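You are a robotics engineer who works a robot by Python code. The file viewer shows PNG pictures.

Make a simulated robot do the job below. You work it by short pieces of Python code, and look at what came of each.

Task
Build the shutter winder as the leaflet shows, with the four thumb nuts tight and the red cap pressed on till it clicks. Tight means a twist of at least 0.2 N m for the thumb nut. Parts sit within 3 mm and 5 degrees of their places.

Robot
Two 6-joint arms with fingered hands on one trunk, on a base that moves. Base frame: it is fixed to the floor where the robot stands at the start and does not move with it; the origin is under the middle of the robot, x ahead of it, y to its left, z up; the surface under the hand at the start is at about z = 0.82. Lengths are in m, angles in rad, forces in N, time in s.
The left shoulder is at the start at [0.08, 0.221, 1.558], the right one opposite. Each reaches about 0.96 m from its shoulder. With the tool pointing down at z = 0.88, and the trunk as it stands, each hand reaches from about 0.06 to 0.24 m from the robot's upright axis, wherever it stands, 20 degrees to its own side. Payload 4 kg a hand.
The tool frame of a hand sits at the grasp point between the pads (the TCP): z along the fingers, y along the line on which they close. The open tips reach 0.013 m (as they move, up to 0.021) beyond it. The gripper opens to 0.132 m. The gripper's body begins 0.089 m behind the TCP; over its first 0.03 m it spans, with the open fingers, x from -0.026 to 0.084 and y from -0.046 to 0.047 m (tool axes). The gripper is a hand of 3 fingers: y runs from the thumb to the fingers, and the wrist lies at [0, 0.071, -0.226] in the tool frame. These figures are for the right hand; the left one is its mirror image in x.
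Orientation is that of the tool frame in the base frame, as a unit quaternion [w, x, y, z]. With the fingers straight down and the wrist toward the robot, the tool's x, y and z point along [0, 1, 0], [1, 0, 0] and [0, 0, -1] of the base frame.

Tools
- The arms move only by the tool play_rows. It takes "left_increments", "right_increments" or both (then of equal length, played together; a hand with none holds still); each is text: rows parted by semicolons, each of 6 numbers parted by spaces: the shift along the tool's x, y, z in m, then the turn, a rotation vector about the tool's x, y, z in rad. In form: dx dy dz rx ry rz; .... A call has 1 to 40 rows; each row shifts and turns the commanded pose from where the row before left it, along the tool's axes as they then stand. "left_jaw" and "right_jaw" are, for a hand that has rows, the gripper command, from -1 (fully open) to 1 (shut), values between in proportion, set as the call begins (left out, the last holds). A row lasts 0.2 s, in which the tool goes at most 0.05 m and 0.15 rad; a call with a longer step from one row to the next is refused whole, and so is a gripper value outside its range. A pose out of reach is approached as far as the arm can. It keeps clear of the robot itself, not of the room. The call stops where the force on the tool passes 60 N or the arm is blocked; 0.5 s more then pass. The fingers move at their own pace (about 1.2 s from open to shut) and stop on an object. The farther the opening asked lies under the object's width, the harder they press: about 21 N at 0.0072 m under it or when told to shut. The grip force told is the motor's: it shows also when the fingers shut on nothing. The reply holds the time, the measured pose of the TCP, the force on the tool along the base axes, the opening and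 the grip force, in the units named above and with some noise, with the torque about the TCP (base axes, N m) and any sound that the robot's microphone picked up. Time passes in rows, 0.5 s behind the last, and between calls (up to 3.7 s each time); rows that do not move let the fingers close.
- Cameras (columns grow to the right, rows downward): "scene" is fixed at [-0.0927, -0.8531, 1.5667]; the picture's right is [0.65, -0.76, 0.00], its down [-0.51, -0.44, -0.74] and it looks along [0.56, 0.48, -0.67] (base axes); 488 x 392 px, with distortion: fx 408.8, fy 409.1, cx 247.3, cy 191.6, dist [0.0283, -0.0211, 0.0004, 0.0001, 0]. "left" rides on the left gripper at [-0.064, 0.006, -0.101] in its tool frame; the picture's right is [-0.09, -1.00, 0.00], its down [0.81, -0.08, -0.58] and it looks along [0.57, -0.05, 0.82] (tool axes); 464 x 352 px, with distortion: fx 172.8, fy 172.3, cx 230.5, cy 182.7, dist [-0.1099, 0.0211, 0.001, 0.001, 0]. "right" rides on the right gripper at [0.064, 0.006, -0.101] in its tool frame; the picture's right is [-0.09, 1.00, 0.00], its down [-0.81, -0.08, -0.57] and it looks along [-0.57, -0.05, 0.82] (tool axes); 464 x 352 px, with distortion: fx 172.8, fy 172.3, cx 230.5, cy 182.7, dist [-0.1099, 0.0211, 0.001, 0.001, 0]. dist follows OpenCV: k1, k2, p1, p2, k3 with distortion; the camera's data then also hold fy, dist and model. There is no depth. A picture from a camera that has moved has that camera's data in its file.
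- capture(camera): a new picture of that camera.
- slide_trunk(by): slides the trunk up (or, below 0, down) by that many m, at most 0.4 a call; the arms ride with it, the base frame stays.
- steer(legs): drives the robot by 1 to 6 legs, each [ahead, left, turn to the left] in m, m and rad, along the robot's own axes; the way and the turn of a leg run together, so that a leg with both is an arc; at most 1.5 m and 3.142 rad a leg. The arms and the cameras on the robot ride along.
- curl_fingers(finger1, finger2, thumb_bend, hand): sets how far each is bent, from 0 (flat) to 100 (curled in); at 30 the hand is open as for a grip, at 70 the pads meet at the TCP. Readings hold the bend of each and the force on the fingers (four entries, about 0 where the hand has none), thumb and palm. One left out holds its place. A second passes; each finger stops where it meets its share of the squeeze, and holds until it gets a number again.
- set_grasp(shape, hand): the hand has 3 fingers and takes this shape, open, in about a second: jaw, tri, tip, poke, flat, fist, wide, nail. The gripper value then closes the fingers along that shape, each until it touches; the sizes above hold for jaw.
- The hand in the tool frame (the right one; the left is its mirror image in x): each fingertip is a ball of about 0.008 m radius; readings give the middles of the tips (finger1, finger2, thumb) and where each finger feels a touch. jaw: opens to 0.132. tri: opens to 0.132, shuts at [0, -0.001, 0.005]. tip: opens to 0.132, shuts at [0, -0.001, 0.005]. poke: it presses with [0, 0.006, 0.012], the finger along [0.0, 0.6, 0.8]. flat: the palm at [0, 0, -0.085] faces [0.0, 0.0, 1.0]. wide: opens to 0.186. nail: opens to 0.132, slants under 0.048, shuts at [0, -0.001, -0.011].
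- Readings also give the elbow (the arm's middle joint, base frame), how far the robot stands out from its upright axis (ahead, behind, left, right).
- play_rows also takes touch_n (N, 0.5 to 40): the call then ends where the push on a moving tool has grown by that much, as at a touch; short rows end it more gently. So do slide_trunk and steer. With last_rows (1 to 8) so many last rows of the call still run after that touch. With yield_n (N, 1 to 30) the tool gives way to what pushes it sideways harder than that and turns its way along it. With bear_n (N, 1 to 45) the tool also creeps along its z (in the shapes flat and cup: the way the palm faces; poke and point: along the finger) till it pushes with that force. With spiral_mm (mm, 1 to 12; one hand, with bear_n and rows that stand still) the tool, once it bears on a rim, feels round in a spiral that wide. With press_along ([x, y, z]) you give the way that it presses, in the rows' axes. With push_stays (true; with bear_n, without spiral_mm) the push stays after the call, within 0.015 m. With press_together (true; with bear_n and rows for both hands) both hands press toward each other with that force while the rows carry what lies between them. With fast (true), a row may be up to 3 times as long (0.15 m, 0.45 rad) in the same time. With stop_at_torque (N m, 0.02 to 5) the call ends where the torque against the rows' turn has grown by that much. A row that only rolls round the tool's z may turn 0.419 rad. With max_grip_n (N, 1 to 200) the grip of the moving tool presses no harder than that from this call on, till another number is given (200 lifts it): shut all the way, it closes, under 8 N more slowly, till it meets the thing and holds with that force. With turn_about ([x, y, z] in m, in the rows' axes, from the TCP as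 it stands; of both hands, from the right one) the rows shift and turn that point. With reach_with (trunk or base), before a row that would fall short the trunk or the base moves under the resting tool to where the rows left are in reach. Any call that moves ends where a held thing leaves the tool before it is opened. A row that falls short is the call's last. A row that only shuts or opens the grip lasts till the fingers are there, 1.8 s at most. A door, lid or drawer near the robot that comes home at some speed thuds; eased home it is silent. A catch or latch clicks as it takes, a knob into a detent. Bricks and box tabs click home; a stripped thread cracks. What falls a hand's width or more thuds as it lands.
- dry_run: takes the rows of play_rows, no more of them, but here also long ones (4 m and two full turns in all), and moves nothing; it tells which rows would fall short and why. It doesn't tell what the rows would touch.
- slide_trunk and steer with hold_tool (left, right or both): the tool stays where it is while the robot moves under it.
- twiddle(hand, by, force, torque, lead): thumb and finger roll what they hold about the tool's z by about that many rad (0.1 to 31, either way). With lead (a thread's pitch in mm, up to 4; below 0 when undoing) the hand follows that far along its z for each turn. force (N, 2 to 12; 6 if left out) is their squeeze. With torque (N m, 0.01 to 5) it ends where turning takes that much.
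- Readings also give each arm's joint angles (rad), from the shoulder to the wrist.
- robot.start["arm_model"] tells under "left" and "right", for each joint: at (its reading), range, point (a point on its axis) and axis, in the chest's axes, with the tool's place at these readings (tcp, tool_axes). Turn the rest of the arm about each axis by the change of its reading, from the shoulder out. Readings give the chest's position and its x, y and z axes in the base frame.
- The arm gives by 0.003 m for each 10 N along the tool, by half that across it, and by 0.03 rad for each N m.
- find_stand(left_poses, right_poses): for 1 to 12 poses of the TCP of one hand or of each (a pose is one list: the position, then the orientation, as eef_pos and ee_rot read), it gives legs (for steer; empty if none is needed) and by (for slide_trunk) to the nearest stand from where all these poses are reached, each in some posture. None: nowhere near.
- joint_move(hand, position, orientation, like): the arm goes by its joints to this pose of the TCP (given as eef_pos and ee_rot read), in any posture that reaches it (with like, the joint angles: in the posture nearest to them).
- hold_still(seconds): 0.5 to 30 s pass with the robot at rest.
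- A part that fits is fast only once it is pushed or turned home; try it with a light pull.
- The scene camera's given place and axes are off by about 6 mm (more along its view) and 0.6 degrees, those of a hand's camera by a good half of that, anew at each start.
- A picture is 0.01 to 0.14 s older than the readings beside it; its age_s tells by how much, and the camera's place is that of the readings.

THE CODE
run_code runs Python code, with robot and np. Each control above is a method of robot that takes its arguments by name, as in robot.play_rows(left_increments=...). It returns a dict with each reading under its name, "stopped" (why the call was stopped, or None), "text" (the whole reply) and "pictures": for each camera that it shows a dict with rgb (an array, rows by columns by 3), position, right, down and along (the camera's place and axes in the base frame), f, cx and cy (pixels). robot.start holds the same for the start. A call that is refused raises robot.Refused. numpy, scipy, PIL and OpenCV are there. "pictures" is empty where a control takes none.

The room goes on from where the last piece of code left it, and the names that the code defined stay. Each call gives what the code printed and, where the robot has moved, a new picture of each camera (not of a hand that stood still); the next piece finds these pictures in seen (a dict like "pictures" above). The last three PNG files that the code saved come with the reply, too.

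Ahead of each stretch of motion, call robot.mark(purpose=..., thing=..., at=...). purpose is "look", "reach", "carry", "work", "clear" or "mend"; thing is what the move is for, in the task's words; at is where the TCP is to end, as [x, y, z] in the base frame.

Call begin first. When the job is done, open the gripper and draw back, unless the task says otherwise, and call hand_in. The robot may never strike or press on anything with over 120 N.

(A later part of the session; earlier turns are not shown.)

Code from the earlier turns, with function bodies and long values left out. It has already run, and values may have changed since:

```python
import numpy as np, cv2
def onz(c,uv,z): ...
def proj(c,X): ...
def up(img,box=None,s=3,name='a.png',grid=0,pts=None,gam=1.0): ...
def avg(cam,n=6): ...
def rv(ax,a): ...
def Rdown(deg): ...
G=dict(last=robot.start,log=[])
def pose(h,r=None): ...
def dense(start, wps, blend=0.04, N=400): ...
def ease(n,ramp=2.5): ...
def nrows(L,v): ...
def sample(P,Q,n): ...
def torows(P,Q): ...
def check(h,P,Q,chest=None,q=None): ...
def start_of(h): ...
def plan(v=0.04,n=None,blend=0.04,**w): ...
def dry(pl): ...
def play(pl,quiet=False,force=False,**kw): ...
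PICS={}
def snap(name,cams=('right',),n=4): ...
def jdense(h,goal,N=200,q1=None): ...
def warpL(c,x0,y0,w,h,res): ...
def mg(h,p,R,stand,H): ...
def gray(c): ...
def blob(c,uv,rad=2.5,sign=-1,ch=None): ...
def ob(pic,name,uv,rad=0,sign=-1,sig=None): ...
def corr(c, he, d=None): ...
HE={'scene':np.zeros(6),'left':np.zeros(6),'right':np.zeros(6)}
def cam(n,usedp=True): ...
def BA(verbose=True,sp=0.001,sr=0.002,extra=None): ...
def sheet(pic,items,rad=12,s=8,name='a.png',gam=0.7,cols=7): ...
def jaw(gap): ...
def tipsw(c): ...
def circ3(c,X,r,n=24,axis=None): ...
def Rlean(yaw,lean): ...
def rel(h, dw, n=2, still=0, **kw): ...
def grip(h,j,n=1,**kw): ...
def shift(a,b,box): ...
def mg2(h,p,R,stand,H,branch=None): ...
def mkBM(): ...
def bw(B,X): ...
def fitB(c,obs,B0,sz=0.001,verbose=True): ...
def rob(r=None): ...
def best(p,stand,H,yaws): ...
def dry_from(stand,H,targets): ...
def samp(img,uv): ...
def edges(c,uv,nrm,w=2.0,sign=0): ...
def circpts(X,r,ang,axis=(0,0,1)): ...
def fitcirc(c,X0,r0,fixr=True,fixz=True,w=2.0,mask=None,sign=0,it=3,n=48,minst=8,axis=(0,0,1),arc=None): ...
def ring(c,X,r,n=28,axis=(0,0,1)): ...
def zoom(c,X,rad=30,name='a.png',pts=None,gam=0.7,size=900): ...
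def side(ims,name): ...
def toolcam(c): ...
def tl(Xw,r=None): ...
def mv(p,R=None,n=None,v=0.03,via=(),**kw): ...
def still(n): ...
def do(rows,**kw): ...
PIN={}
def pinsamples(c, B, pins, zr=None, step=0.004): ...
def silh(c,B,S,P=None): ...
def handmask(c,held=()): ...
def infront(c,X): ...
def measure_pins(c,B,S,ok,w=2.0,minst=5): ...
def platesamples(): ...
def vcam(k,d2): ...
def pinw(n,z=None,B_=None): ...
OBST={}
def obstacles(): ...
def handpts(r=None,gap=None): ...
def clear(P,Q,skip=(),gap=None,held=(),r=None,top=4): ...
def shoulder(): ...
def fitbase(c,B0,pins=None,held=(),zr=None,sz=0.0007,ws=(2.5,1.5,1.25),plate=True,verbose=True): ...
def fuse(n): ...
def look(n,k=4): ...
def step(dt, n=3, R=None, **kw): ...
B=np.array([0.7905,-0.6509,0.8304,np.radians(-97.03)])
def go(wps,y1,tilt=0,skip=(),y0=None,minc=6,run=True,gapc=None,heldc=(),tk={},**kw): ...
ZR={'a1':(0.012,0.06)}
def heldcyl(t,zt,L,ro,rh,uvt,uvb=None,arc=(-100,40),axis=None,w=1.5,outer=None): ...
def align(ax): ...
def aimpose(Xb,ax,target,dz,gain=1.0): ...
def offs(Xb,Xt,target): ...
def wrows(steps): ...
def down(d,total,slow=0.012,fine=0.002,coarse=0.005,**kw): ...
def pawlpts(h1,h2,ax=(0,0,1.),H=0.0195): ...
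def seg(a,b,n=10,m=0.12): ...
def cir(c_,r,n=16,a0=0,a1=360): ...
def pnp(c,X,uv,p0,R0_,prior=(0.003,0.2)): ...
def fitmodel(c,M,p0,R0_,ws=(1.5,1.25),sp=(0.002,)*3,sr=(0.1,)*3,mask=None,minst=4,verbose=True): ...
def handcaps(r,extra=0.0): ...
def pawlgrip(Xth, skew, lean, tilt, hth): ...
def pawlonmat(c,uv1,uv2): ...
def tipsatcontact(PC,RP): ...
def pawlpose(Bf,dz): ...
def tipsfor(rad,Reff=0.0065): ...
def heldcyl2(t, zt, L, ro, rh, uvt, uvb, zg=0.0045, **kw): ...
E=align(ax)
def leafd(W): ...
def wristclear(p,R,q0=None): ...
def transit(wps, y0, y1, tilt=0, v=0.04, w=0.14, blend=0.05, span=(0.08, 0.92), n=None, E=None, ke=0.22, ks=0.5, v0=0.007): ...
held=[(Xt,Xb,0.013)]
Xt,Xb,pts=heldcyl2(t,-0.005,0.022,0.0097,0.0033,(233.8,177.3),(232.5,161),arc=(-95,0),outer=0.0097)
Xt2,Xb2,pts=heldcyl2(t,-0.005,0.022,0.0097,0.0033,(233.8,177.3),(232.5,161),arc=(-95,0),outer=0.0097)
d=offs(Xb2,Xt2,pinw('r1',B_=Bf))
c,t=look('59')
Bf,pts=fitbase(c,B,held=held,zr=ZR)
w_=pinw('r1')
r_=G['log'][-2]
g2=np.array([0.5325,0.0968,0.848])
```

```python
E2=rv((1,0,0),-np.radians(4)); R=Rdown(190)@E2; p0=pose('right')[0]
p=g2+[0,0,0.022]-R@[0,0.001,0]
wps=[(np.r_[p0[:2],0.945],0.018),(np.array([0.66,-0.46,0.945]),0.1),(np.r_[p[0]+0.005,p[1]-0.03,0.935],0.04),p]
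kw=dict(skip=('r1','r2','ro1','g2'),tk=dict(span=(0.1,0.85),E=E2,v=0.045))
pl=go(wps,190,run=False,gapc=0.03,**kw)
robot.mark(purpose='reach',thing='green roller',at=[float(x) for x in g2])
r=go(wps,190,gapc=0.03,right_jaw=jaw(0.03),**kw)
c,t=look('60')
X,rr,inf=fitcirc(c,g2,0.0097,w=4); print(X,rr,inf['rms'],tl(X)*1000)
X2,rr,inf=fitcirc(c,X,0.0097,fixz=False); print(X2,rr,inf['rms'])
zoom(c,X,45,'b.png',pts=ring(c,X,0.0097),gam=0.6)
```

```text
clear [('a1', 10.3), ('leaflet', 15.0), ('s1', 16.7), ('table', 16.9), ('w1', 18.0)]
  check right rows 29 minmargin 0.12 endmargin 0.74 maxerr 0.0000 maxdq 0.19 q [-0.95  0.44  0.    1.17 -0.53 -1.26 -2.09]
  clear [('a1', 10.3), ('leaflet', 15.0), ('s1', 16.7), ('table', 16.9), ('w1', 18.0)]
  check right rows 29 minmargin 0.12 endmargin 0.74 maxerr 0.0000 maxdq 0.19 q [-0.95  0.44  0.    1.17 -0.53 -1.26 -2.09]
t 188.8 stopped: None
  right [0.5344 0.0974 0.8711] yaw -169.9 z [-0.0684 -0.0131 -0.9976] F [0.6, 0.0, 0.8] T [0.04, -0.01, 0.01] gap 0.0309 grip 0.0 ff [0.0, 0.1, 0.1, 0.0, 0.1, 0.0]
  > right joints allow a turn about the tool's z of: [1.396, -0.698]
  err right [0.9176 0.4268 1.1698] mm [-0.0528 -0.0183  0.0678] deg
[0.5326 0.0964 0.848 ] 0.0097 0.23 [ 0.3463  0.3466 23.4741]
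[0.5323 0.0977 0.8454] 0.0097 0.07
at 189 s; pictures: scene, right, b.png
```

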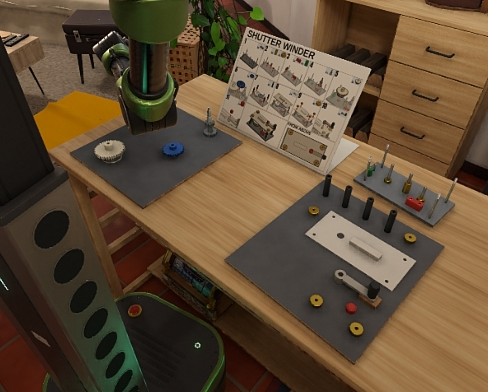

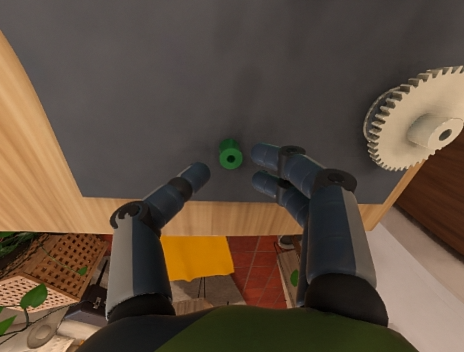

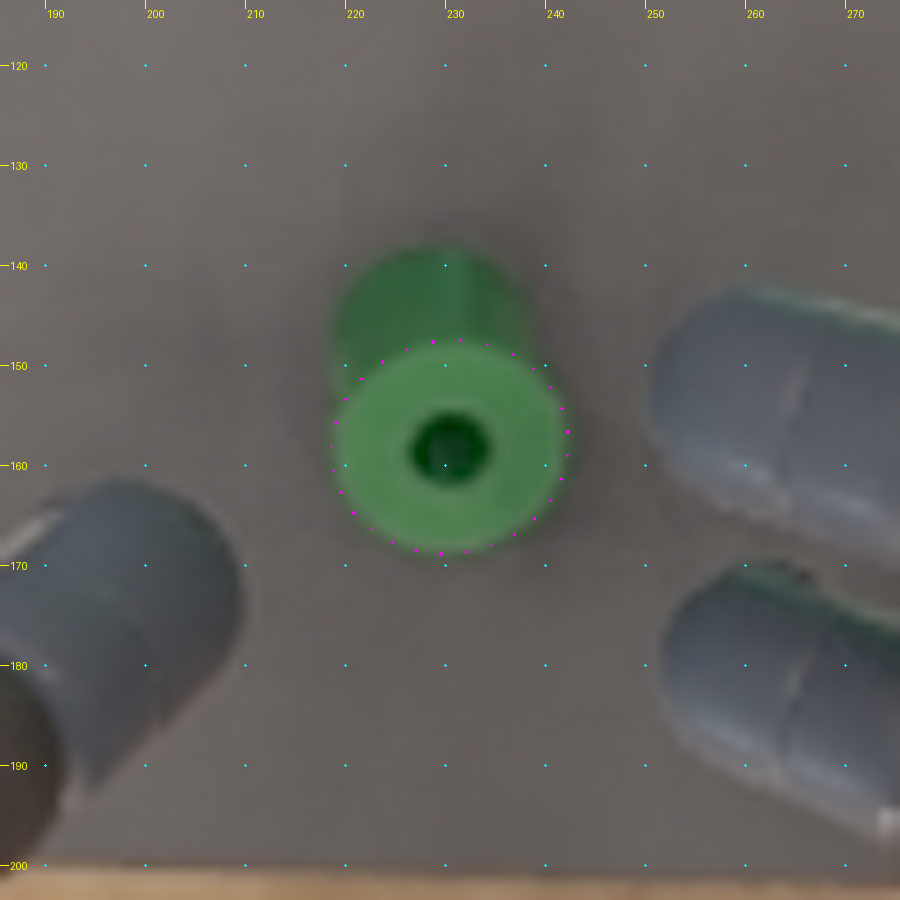

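```python
p,R=pose('right')
tgt=np.array([0.5325,0.0966,0.848])-R@[0,0.002,-0.0027]
r=mv(tgt,R,n=4)
r=grip('right',jaw(0.002),2)
robot.mark(purpose='carry',thing='green roller',at=[0.8147,-0.5544,0.863])
r=rel('right',[0,0,0.010],n=2)
c,t=look('61')
Xt,Xb,pts=heldcyl2(t,-0.003,0.022,0.0097,0.0033,(233.8,175.5),(232.5,160),arc=(-95,0),outer=0.0097,w=2.5)
zoom(t,(Xt+Xb)/2,35,'b.png',pts=pts,gam=0.6)
```

```text
check right rows 4 minmargin 0.75 endmargin 0.81 maxerr 0.0000 maxdq 0.03 q [-0.94  0.44  0.    1.09 -0.54 -1.2  -2.06]
t 190.1 stopped: None
  right [0.5326 0.0974 0.846 ] yaw -169.9 z [-0.0684 -0.0131 -0.9976] F [0.6, -0.4, 0.2] T [-0.03, 0.03, -0.04] gap 0.0309 grip 0.1 ff [0.1, 0.0, 0.0, 0.1, 0.0, 0.0]
  > right joints allow a turn about the tool's z of: [1.222, -0.698]
  err right [-1.6819  0.4869  0.8314] mm [ 0.0263  0.0453 -0.0363] deg
t 191.8 stopped: None
  right [0.5327 0.0973 0.8458] yaw -169.9 z [-0.0684 -0.0131 -0.9976] F [-0.3, -0.1, 0.3] T [0.0, 0.04, 0.02] gap 0.009 grip 14.6 ff [7.0, 6.3, 0.0, 0.0, 12.9, 0.0]
  > right joints allow a turn about the tool's z of: [1.222, -0.698]
t 192.7 stopped: None
  right [0.5346 0.0976 0.8545] yaw -169.9 z [-0.0684 -0.0131 -0.9976] F [0.0, -0.3, -0.8] T [-0.01, 0.01, -0.02] gap 0.0091 grip 15.3 ff [7.0, 7.0, 0.0, 0.0, 13.4, 0.0]
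  > right joints allow a turn about the tool's z of: [1.222, -0.698]
  top [ 1.   2.8 -5.1] 0.16 bottom [-0.4  1.4 16.9] 0.14 27 lean [-3.6 -3.6]
at 193 s; pictures: scene, right, b.png
```

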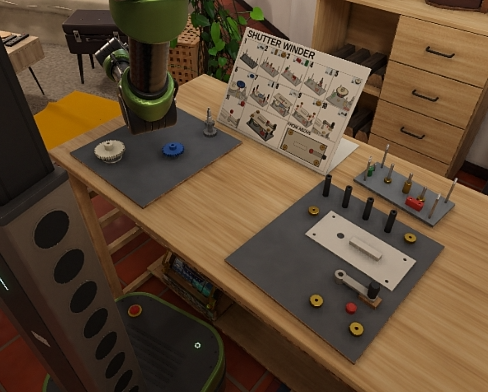

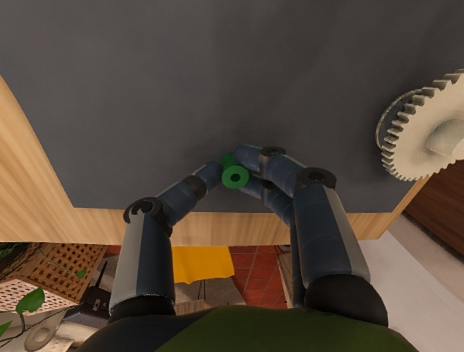

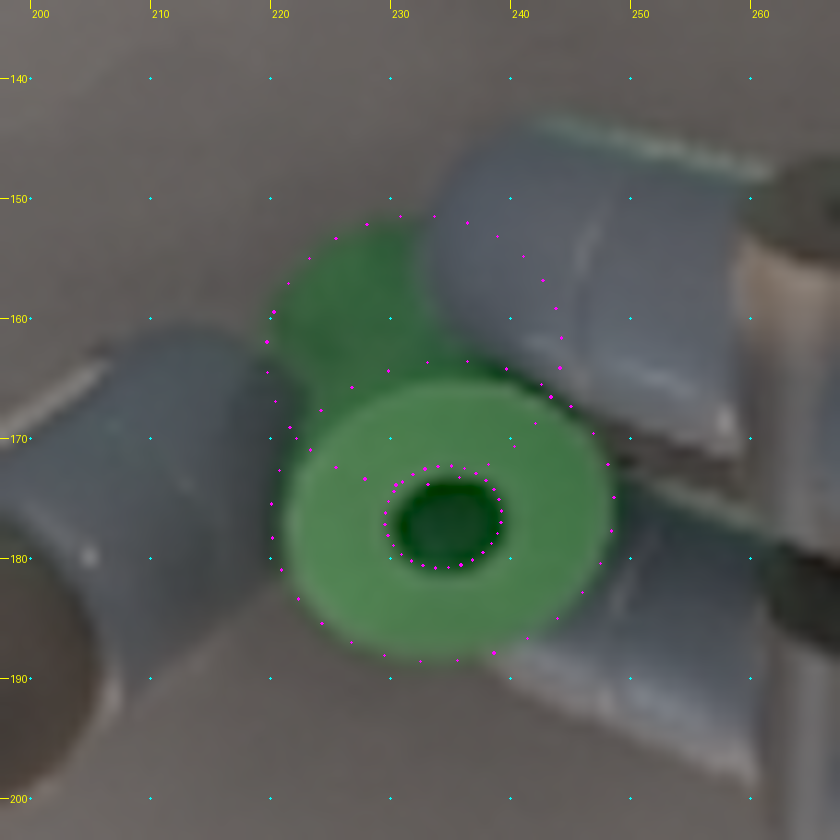

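```python
Xt,Xb,pts=heldcyl2(t,-0.0045,0.022,0.0095,0.0031,(234.7,177.1),(232.5,160),arc=(-95,0))
E1=rv((1,0,0),-np.radians(5.2)); R=Rdown(96)@E1; p0=pose('right')[0]
p=pinw('r2')+[0,0,0.008]-R@Xb
OBST.pop('g2',None)
wps=[(np.r_[p0[:2],0.925],0.04),(np.array([0.68,-0.46,0.945]),0.1),(np.r_[p[0],p[1]-0.002,0.952],0.016),p]
kw=dict(skip=('r2','r1'),heldc=[(Xb-[0,0,0.006],0.012)],tk=dict(span=(0.1,0.88),E=E1,v=0.045))
r=go(wps,96,**kw)
c,t=look('62'); held=[(Xt,Xb,0.013)]
PINS=[n for n in PIN if n not in('r1','q1','q2')]
Bf,pts=fitbase(c,B,held=held,zr=ZR,pins=PINS)
up(c,None,2,'a.png',pts=pts)
Xt,Xb,pts=heldcyl2(t,-0.0045,0.022,0.0095,0.0031,(234.7,177.1),(232.5,160),arc=(-95,0))
d=offs(Xb,Xt,pinw('r2',B_=Bf))
S=[('r2',sd,z) for z in np.arange(0,0.024,0.002) for sd in (-1,1)]
zoom(t,(Xt+Xb)/2-[0,0,-0.01],40,'b.png',pts=np.vstack([pts,ring(c,pinw('r2',0,Bf),0.0025,12),proj(c,silh(c,Bf,S))]),gam=0.6)
```

```text
top [ 0.2  3.1 -4.7] 0.15 bottom [-0.2  1.2 17.3] 0.15 27 lean [-1.  -4.8]
  clear [('table', 4.5), ('ro1', 9.5), ('a1', 11.7), ('s2', 13.3), ('sht', 20.5)]
  check right rows 27 minmargin 0.30 endmargin 0.59 maxerr 0.0000 maxdq 0.15 q [ 0.39  0.52  0.    1.06 -0.58 -1.42 -1.82]
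t 198.7 stopped: None
  right [ 0.8125 -0.5535  0.877 ] yaw 95.9 z [-0.009   0.0975 -0.9952] F [0.1, -0.2, 0.0] T [0.0, 0.01, 0.0] gap 0.009 grip 15.0 ff [8.4, 7.3, 0.0, 0.0, 13.2, 0.1]
  > right joints allow a turn about the tool's z of: [1.222, -1.047]
  err right [-2.4707  0.4493 -2.4893] mm [ 0.4225 -0.0141 -0.1518] deg
  base [ 0.7904 -0.6506  0.8304] -96.96 d [-0.1  0.3  0. ] sd [0.03 0.04 0.7 ] n 138 med 0.5
  top [ 0.   2.3 -5.4] 0.1 bottom [-0.1  1.4 16.6] 0.1 30 lean [-0.2 -2.5]
  target - foot mm [ 2.1  0.  -6.1] lean deg [-0.   3.1]
at 199 s; pictures: scene, right, a.png, b.png
```

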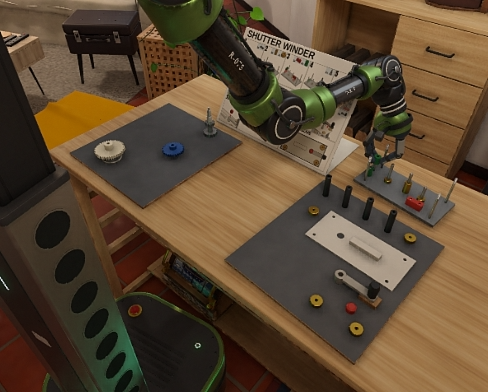

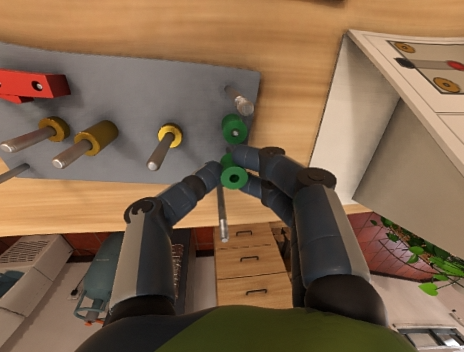

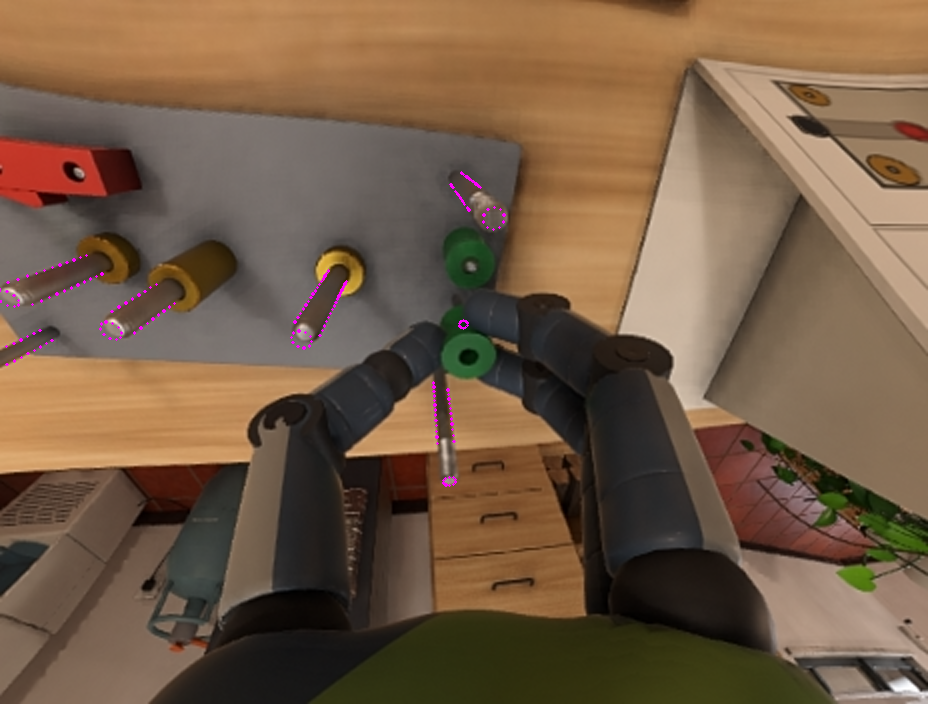

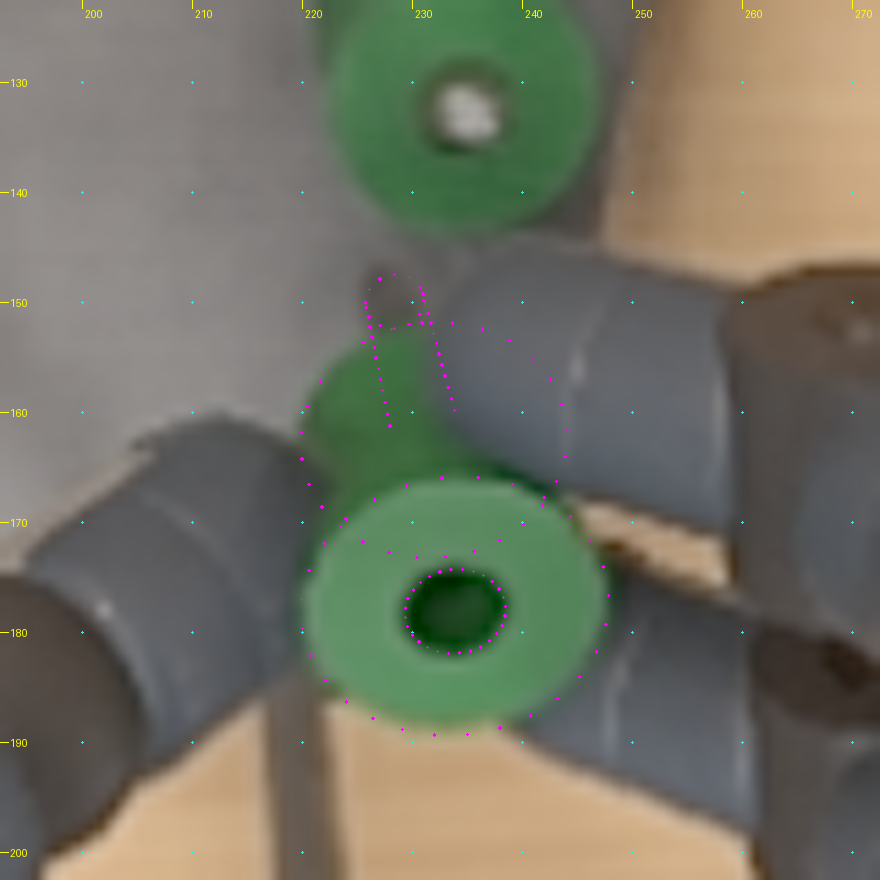

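```python
r=rel('right',d+[-0.0003,0,0.003],n=1)
c,t=look('63')
Bf,pts=fitbase(c,B,held=held,zr=ZR,pins=PINS)
Xt,Xb,pts=heldcyl2(t,-0.005,0.022,0.0095,0.0031,(234,178),(232.5,160),arc=(-95,0))
d=offs(Xb,Xt,pinw('r2',B_=Bf))
zoom(t,(Xt+Xb)/2-[0,0,-0.01],40,'b.png',pts=np.vstack([pts,ring(c,pinw('r2',0,Bf),0.0025,12),proj(c,silh(c,Bf,S))]),gam=0.6)
```

```text
t 199.4 stopped: None
  right [ 0.8153 -0.5546  0.8755] yaw 95.9 z [-0.009   0.0975 -0.9952] F [-0.1, 0.2, -0.5] T [0.02, -0.01, 0.0] gap 0.009 grip 14.6 ff [8.4, 7.4, 0.1, 0.1, 13.1, 0.0]
  > right joints allow a turn about the tool's z of: [1.047, -1.047]
  base [ 0.7908 -0.6511  0.8304] -96.94 d [ 0.3 -0.2  0. ] sd [0.03 0.04 0.7 ] n 131 med 0.58
  top [ 0.1  2.3 -5.4] 0.11 bottom [-0.1  1.3 16.6] 0.07 29 lean [-0.4 -2.7]
  target - foot mm [ 0.1  0.  -4.1] lean deg [0.1 3. ]
at 199 s; pictures: scene, right, b.png
```

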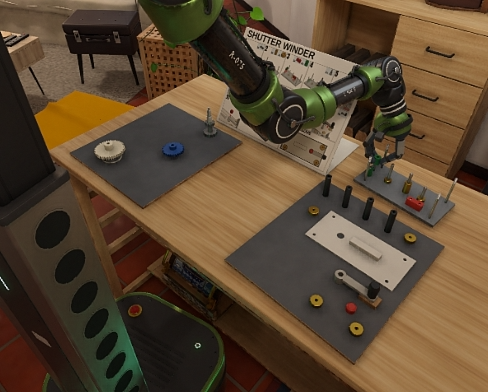

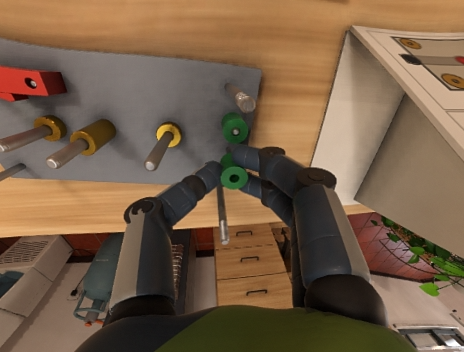

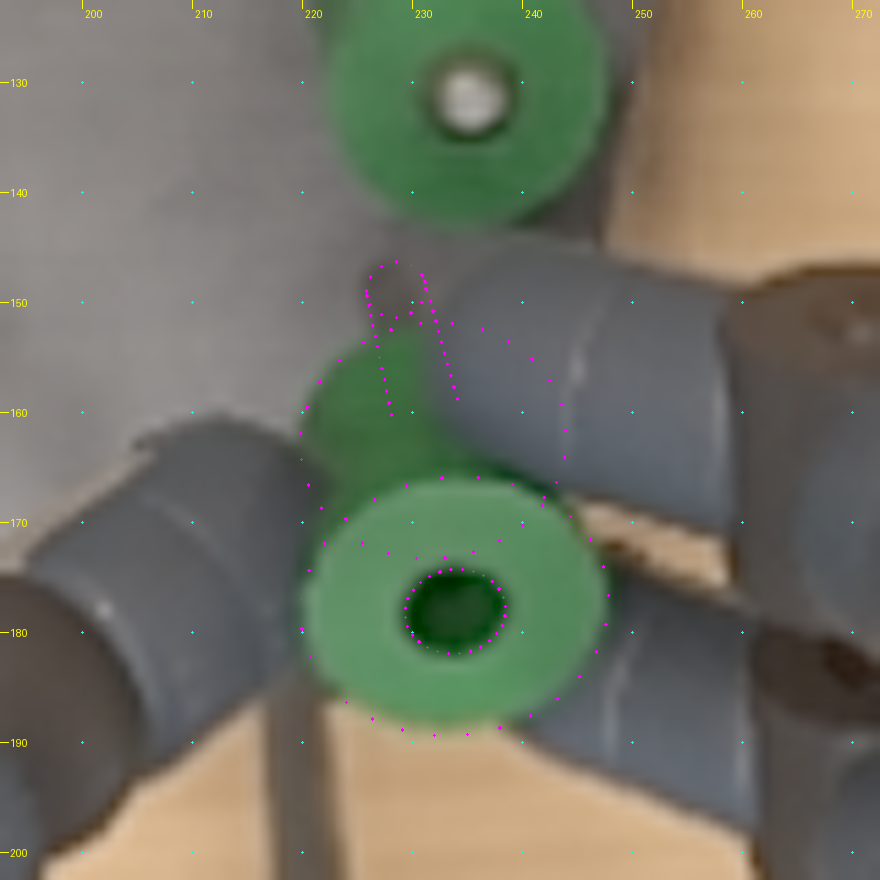

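```python
r=down(d*0,0.0122,slow=0.02,fine=0.0023,touch_n=3)
c,t=look('64')
Bf,pts=fitbase(c,B,held=held,zr=ZR,pins=PINS)
Xt2,Xb2,pts=heldcyl2(t,-0.005,0.022,0.0095,0.0031,(234,178),(232.5,160),arc=(-95,0))
d=offs(Xb2,Xt2,pinw('r2',B_=Bf))
zoom(t,(Xt+Xb)/2-[0,0,-0.01],40,'b.png',pts=np.vstack([pts]),gam=0.6)
```

```text
t 201.2 stopped: stopped in row 6 (right hand): the force on the tool changed by as much as was asked; the commanded pose now lies on the row's line, as far along as the tool got
  right [ 0.8149 -0.5546  0.8681] yaw 95.9 z [-0.009   0.0975 -0.9952] F [0.0, 0.3, 0.9] T [0.02, 0.03, -0.03] gap 0.0103 grip 18.1 ff [11.9, 9.7, 0.0, 0.0, 16.8, 0.0]
  > right joints allow a turn about the tool's z of: [1.047, -1.047]
  > stopped in row 6 (right hand): the force on the tool changed by as much as was asked; the commanded pose now lies on the row's line, as far along as the tool got
  went down mm 6.8 of 12.2
  base [ 0.7905 -0.6515  0.8304] -96.87 d [-0.  -0.6  0. ] sd [0.03 0.04 0.7 ] n 125 med 0.64
  top [-0.9  2.5 -4. ] 0.24 bottom [ 1.5  2.  18. ] 0.29 20 lean [ 6.1 -1.3]
  target - foot mm [ 2.  -0.7  4.5] lean deg [-6.4  3.6]
at 201 s; pictures: scene, right, b.png
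```

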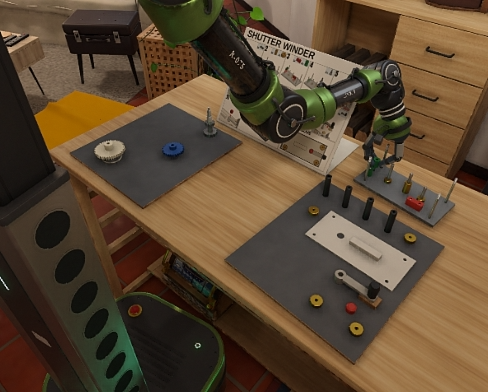

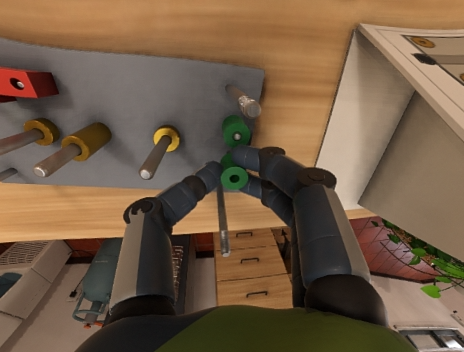

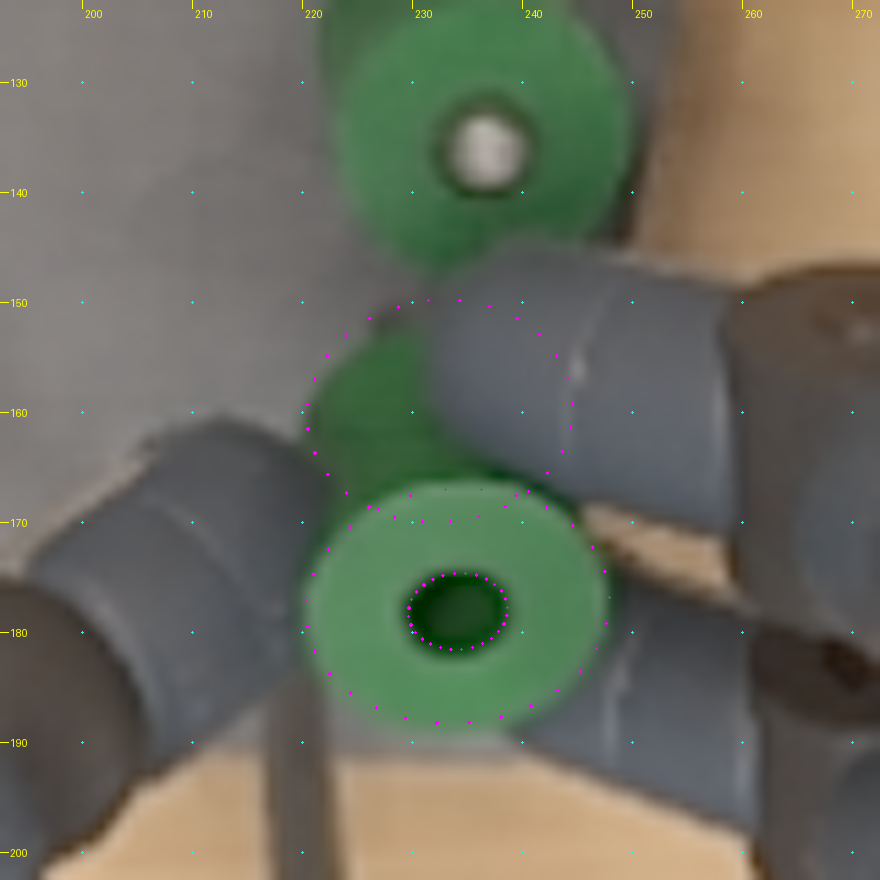

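```python
for r_ in G['log'][-2:]: print(r_['right_fingertips'],r_.get('right_touch'),r_['right_bend'])
r_=robot.capture(camera='right'); print(r_.keys())
A=[up(PICS[n],(205,135,260,195),14,None,grid=10,gam=0.5) for n in('63R','64R')]
side(A,'a.png')
s=avg('scene',8); s=corr(s,HE['scene']); zoom(s,pinw('r2'),25,'b.png')
```

```text
[[0.0119, 0.0103, 0.0042], [-0.0119, 0.0111, 0.0043], [-0.0003, -0.0129, 0.0029]] [[0.008, 0.0065, 0.0044], [-0.0086, 0.0071, 0.0037], [-0.0001, -0.0076, 0.0042]] [69.0, 69.0, 67.0]
[[0.0125, 0.0091, 0.0035], [-0.0119, 0.0111, 0.0043], [-0.0003, -0.0129, 0.0029]] [[0.0083, 0.0064, 0.0056], [-0.0081, 0.0068, 0.0047], [-0.0003, -0.0075, 0.0033]] [70.0, 69.0, 67.0]
dict_keys(['stopped', 'text', 'taken', 'pictures'])
at 201 s; pictures: a.png, b.png
```

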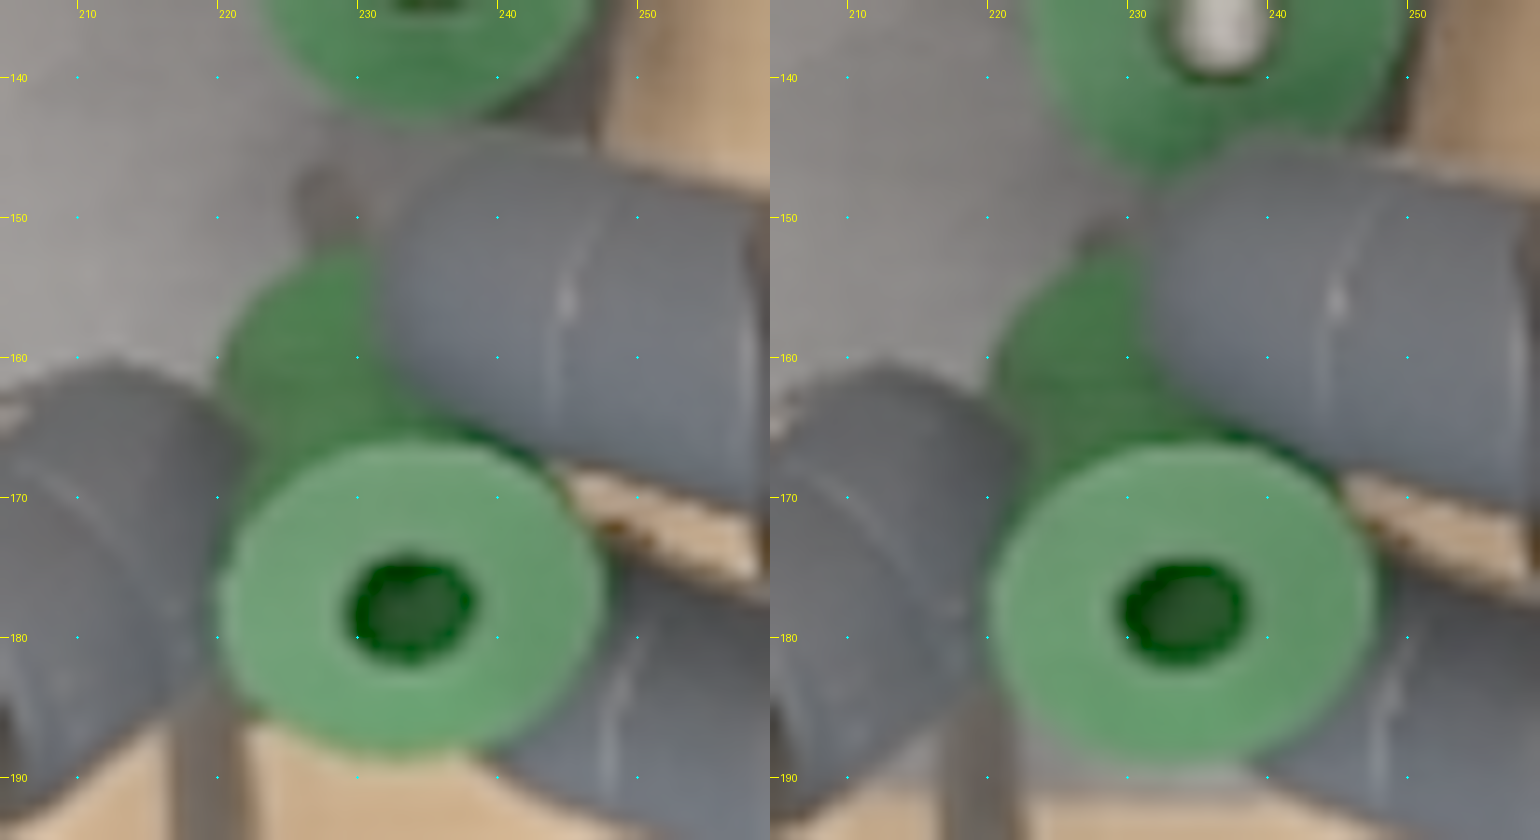

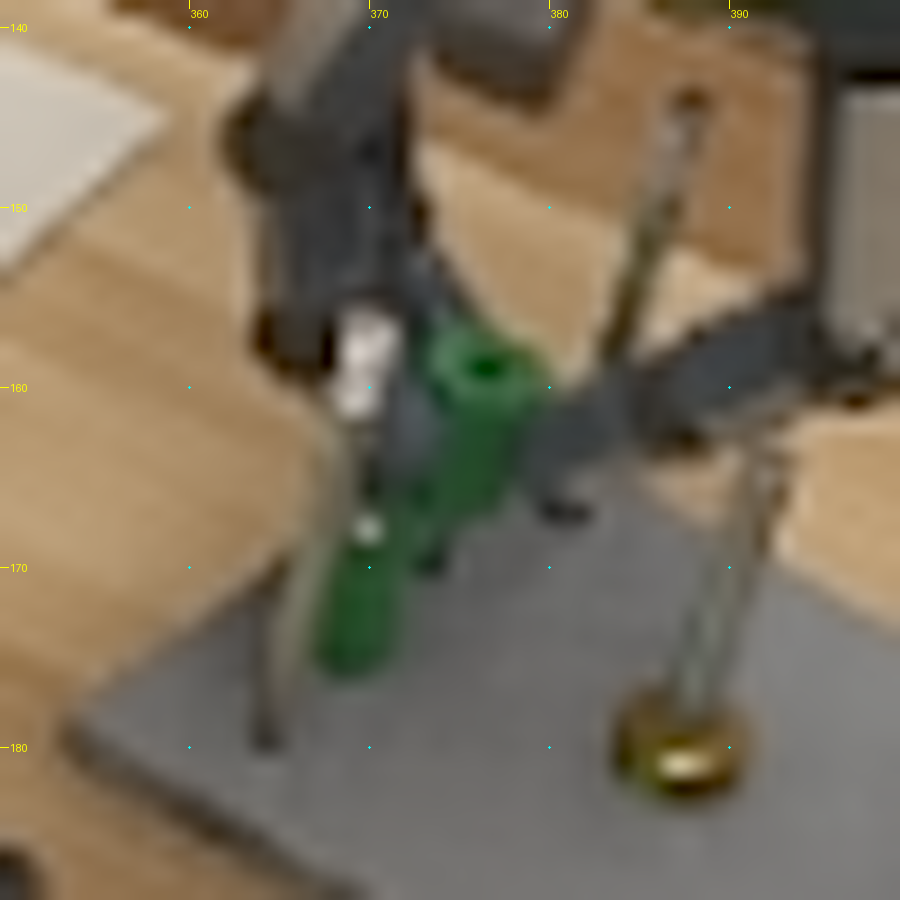

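```python
r=grip('right',jaw(0.015),2)
c,t=look('65')
Bf,pts=fitbase(c,B,held=held,zr=ZR,pins=PINS)
zoom(t,(Xt+Xb)/2-[0,0,-0.01],40,'b.png',pts=np.vstack([ring(c,pinw('r2',0.022,Bf),0.0095),ring(c,pinw('r2',0.024,Bf),0.0025,10)]),gam=0.6)
s=avg('scene',8); s=corr(s,HE['scene']); zoom(s,pinw('r2'),25,'a.png')
```

```text
t 202.4 stopped: None
  right [ 0.8148 -0.5547  0.8679] yaw 95.9 z [-0.009   0.0975 -0.9952] F [0.0, -1.2, 0.3] T [0.02, -0.04, 0.0] gap 0.0156 grip 0.1 ff [1.4, 0.8, 0.1, 0.0, 0.6, 0.0]
  > right joints allow a turn about the tool's z of: [1.047, -1.047]
  base [ 0.7905 -0.6516  0.8304] -96.91 d [ 0.  -0.7  0. ] sd [0.03 0.04 0.7 ] n 127 med 0.6
at 202 s; pictures: scene, right, b.png, a.png
```

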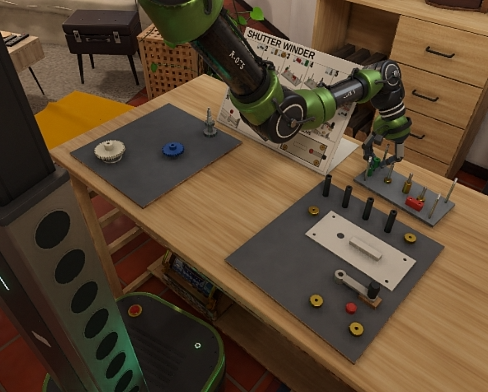

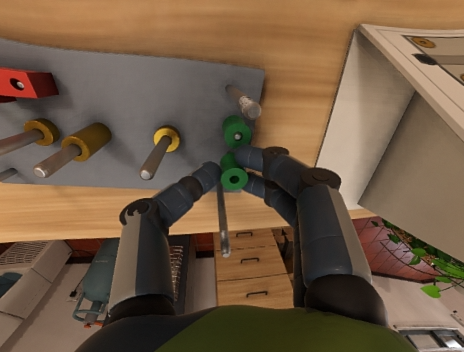

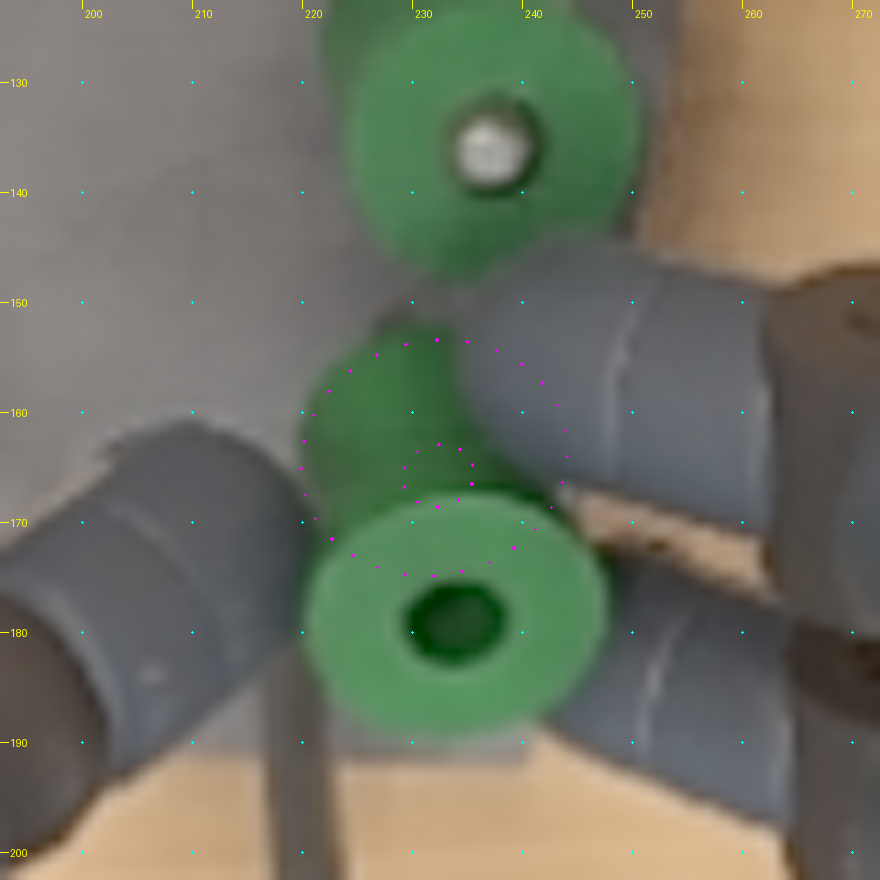

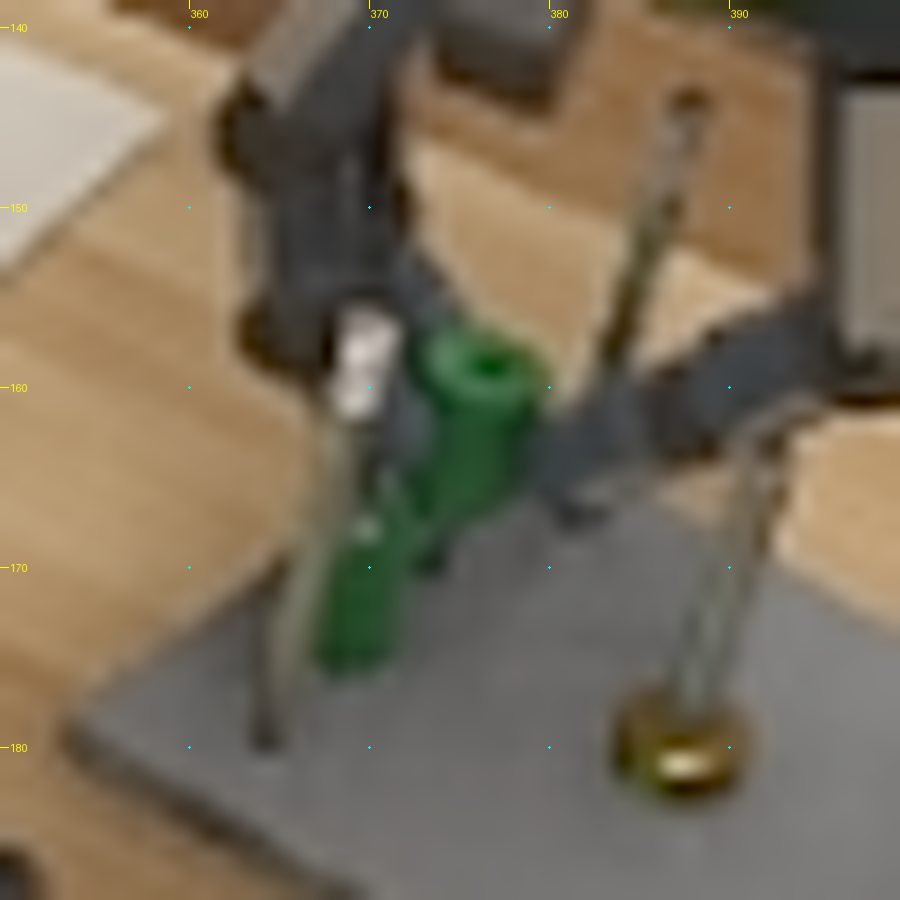

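```python
X1,rr,inf=fitcirc(c,pinw('r1',0.022,Bf),0.0095,fixr=False,arc=(100,330),n=60); print('r1 top',X1-pinw('r1',0.022,Bf),rr,inf['rms'])
X2,_,inf2=fitcirc(c,onz(c,(233.9,179.2),0.873),rr,fixz=False,n=60); print('held top',X2-pinw('r2',0,Bf),inf2['rms'])
X3,_,inf3=fitcirc(c,onz(c,(233.9,179.2),X2[2]),0.0031,n=40); print('held hole',X3-pinw('r2',0,Bf),inf3['rms'])
zoom(t,(Xt+Xb)/2-[0,0,-0.01],40,'b.png',pts=np.vstack([inf['e'],inf2['e']]),gam=0.6)
s=avg('scene',16); s=corr(s,HE['scene'])
print(proj(s,pinw('r1')),[proj(s,pinw('r2',z)) for z in (0.024,0.042,0.044,0.046)], proj(s,pinw('s1')),proj(s,pinw('s2')))
zoom(s,pinw('r2'),15,'a.png',pts=[proj(s,pinw('r1'))]+[proj(s,pinw('r2',z)) for z in (0.024,0.042,0.044,0.046)]+[proj(s,pinw('s1'))])
```

```text
r1 top [0.0007 0.0007 0.    ] 0.009614379341717766 0.17
held top [ 0.0025 -0.0005  0.0389] 0.2
held hole [ 0.0026 -0.0004  0.0389] 0.16
[369.8825 167.3572] [array([375.0185, 163.6268]), array([376.478 , 158.4442]), array([376.6422, 157.8613]), array([376.8068, 157.2769])] [370.3821 156.4298] [387.9348 144.0642]
at 202 s; pictures: b.png, a.png
```

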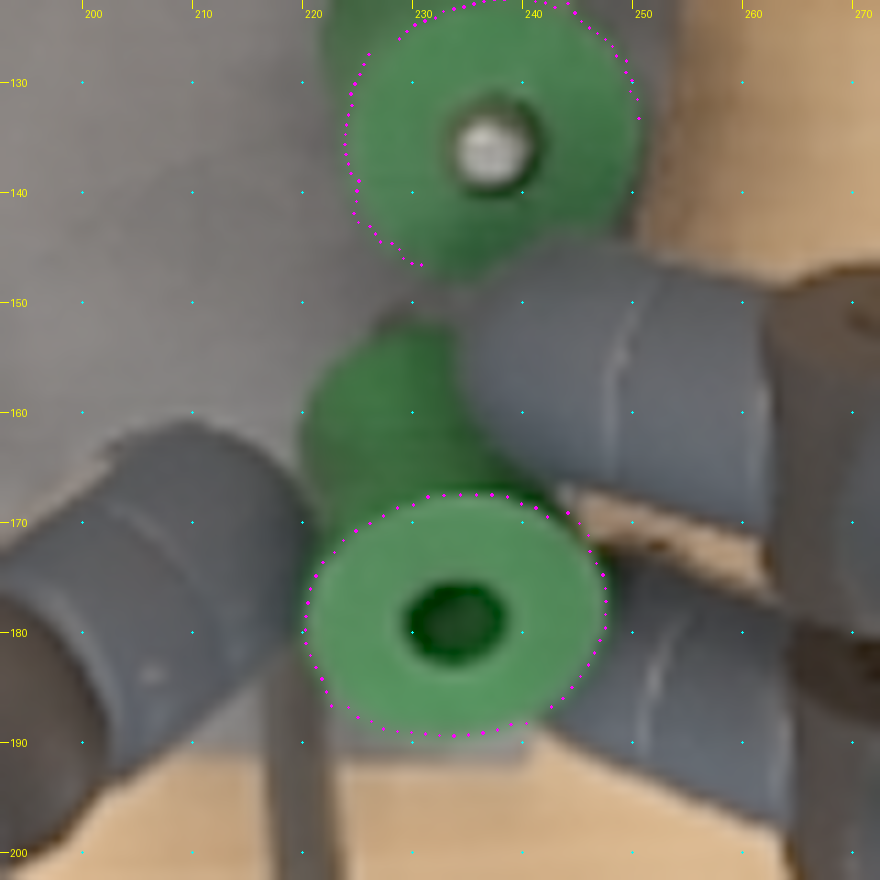

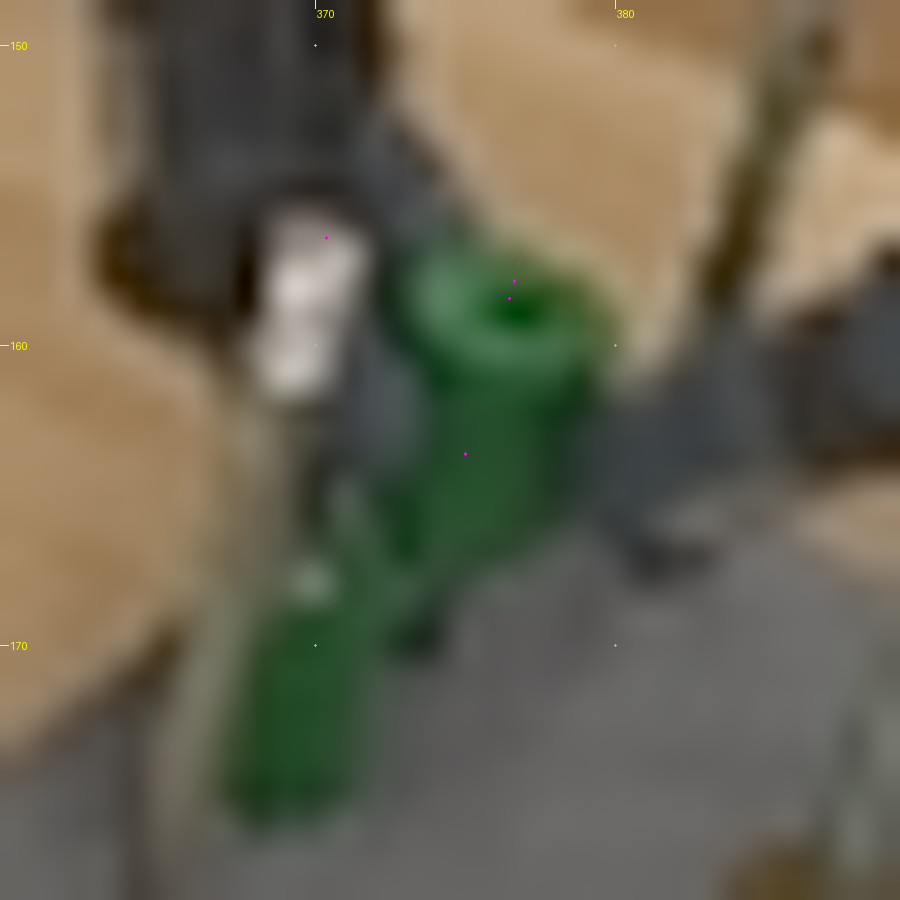

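```python
robot.mark(purpose='clear',thing='green roller',at=[float(x) for x in pose('right')[0]+[0,0,0.08]])
r=grip('right',jaw(0.024),2)
c,t=look('66')
Bf,pts=fitbase(c,B,held=held,zr=ZR,pins=PINS)
zoom(t,(Xt+Xb)/2-[0,0,-0.01],45,'b.png',pts=np.vstack([ring(c,pinw('r2',0.022,Bf),0.0095),ring(c,pinw('r2',0.024,Bf),0.0025,10)]),gam=0.6)
```

```text
t 203.5 stopped: None
  right [ 0.8148 -0.5547  0.8677] yaw 95.9 z [-0.0089  0.0955 -0.9954] F [0.1, 0.3, -0.7] T [0.02, 0.06, 0.03] gap 0.0238 grip 0.1 ff [0.1, 0.0, 0.0, 0.1, 0.0, 0.2]
  > right joints allow a turn about the tool's z of: [1.047, -1.047]
  base [ 0.7905 -0.6515  0.8304] -96.89 d [ 0.  -0.6 -0. ] sd [0.03 0.04 0.7 ] n 138 med 0.61
at 204 s; pictures: scene, right, b.png
```

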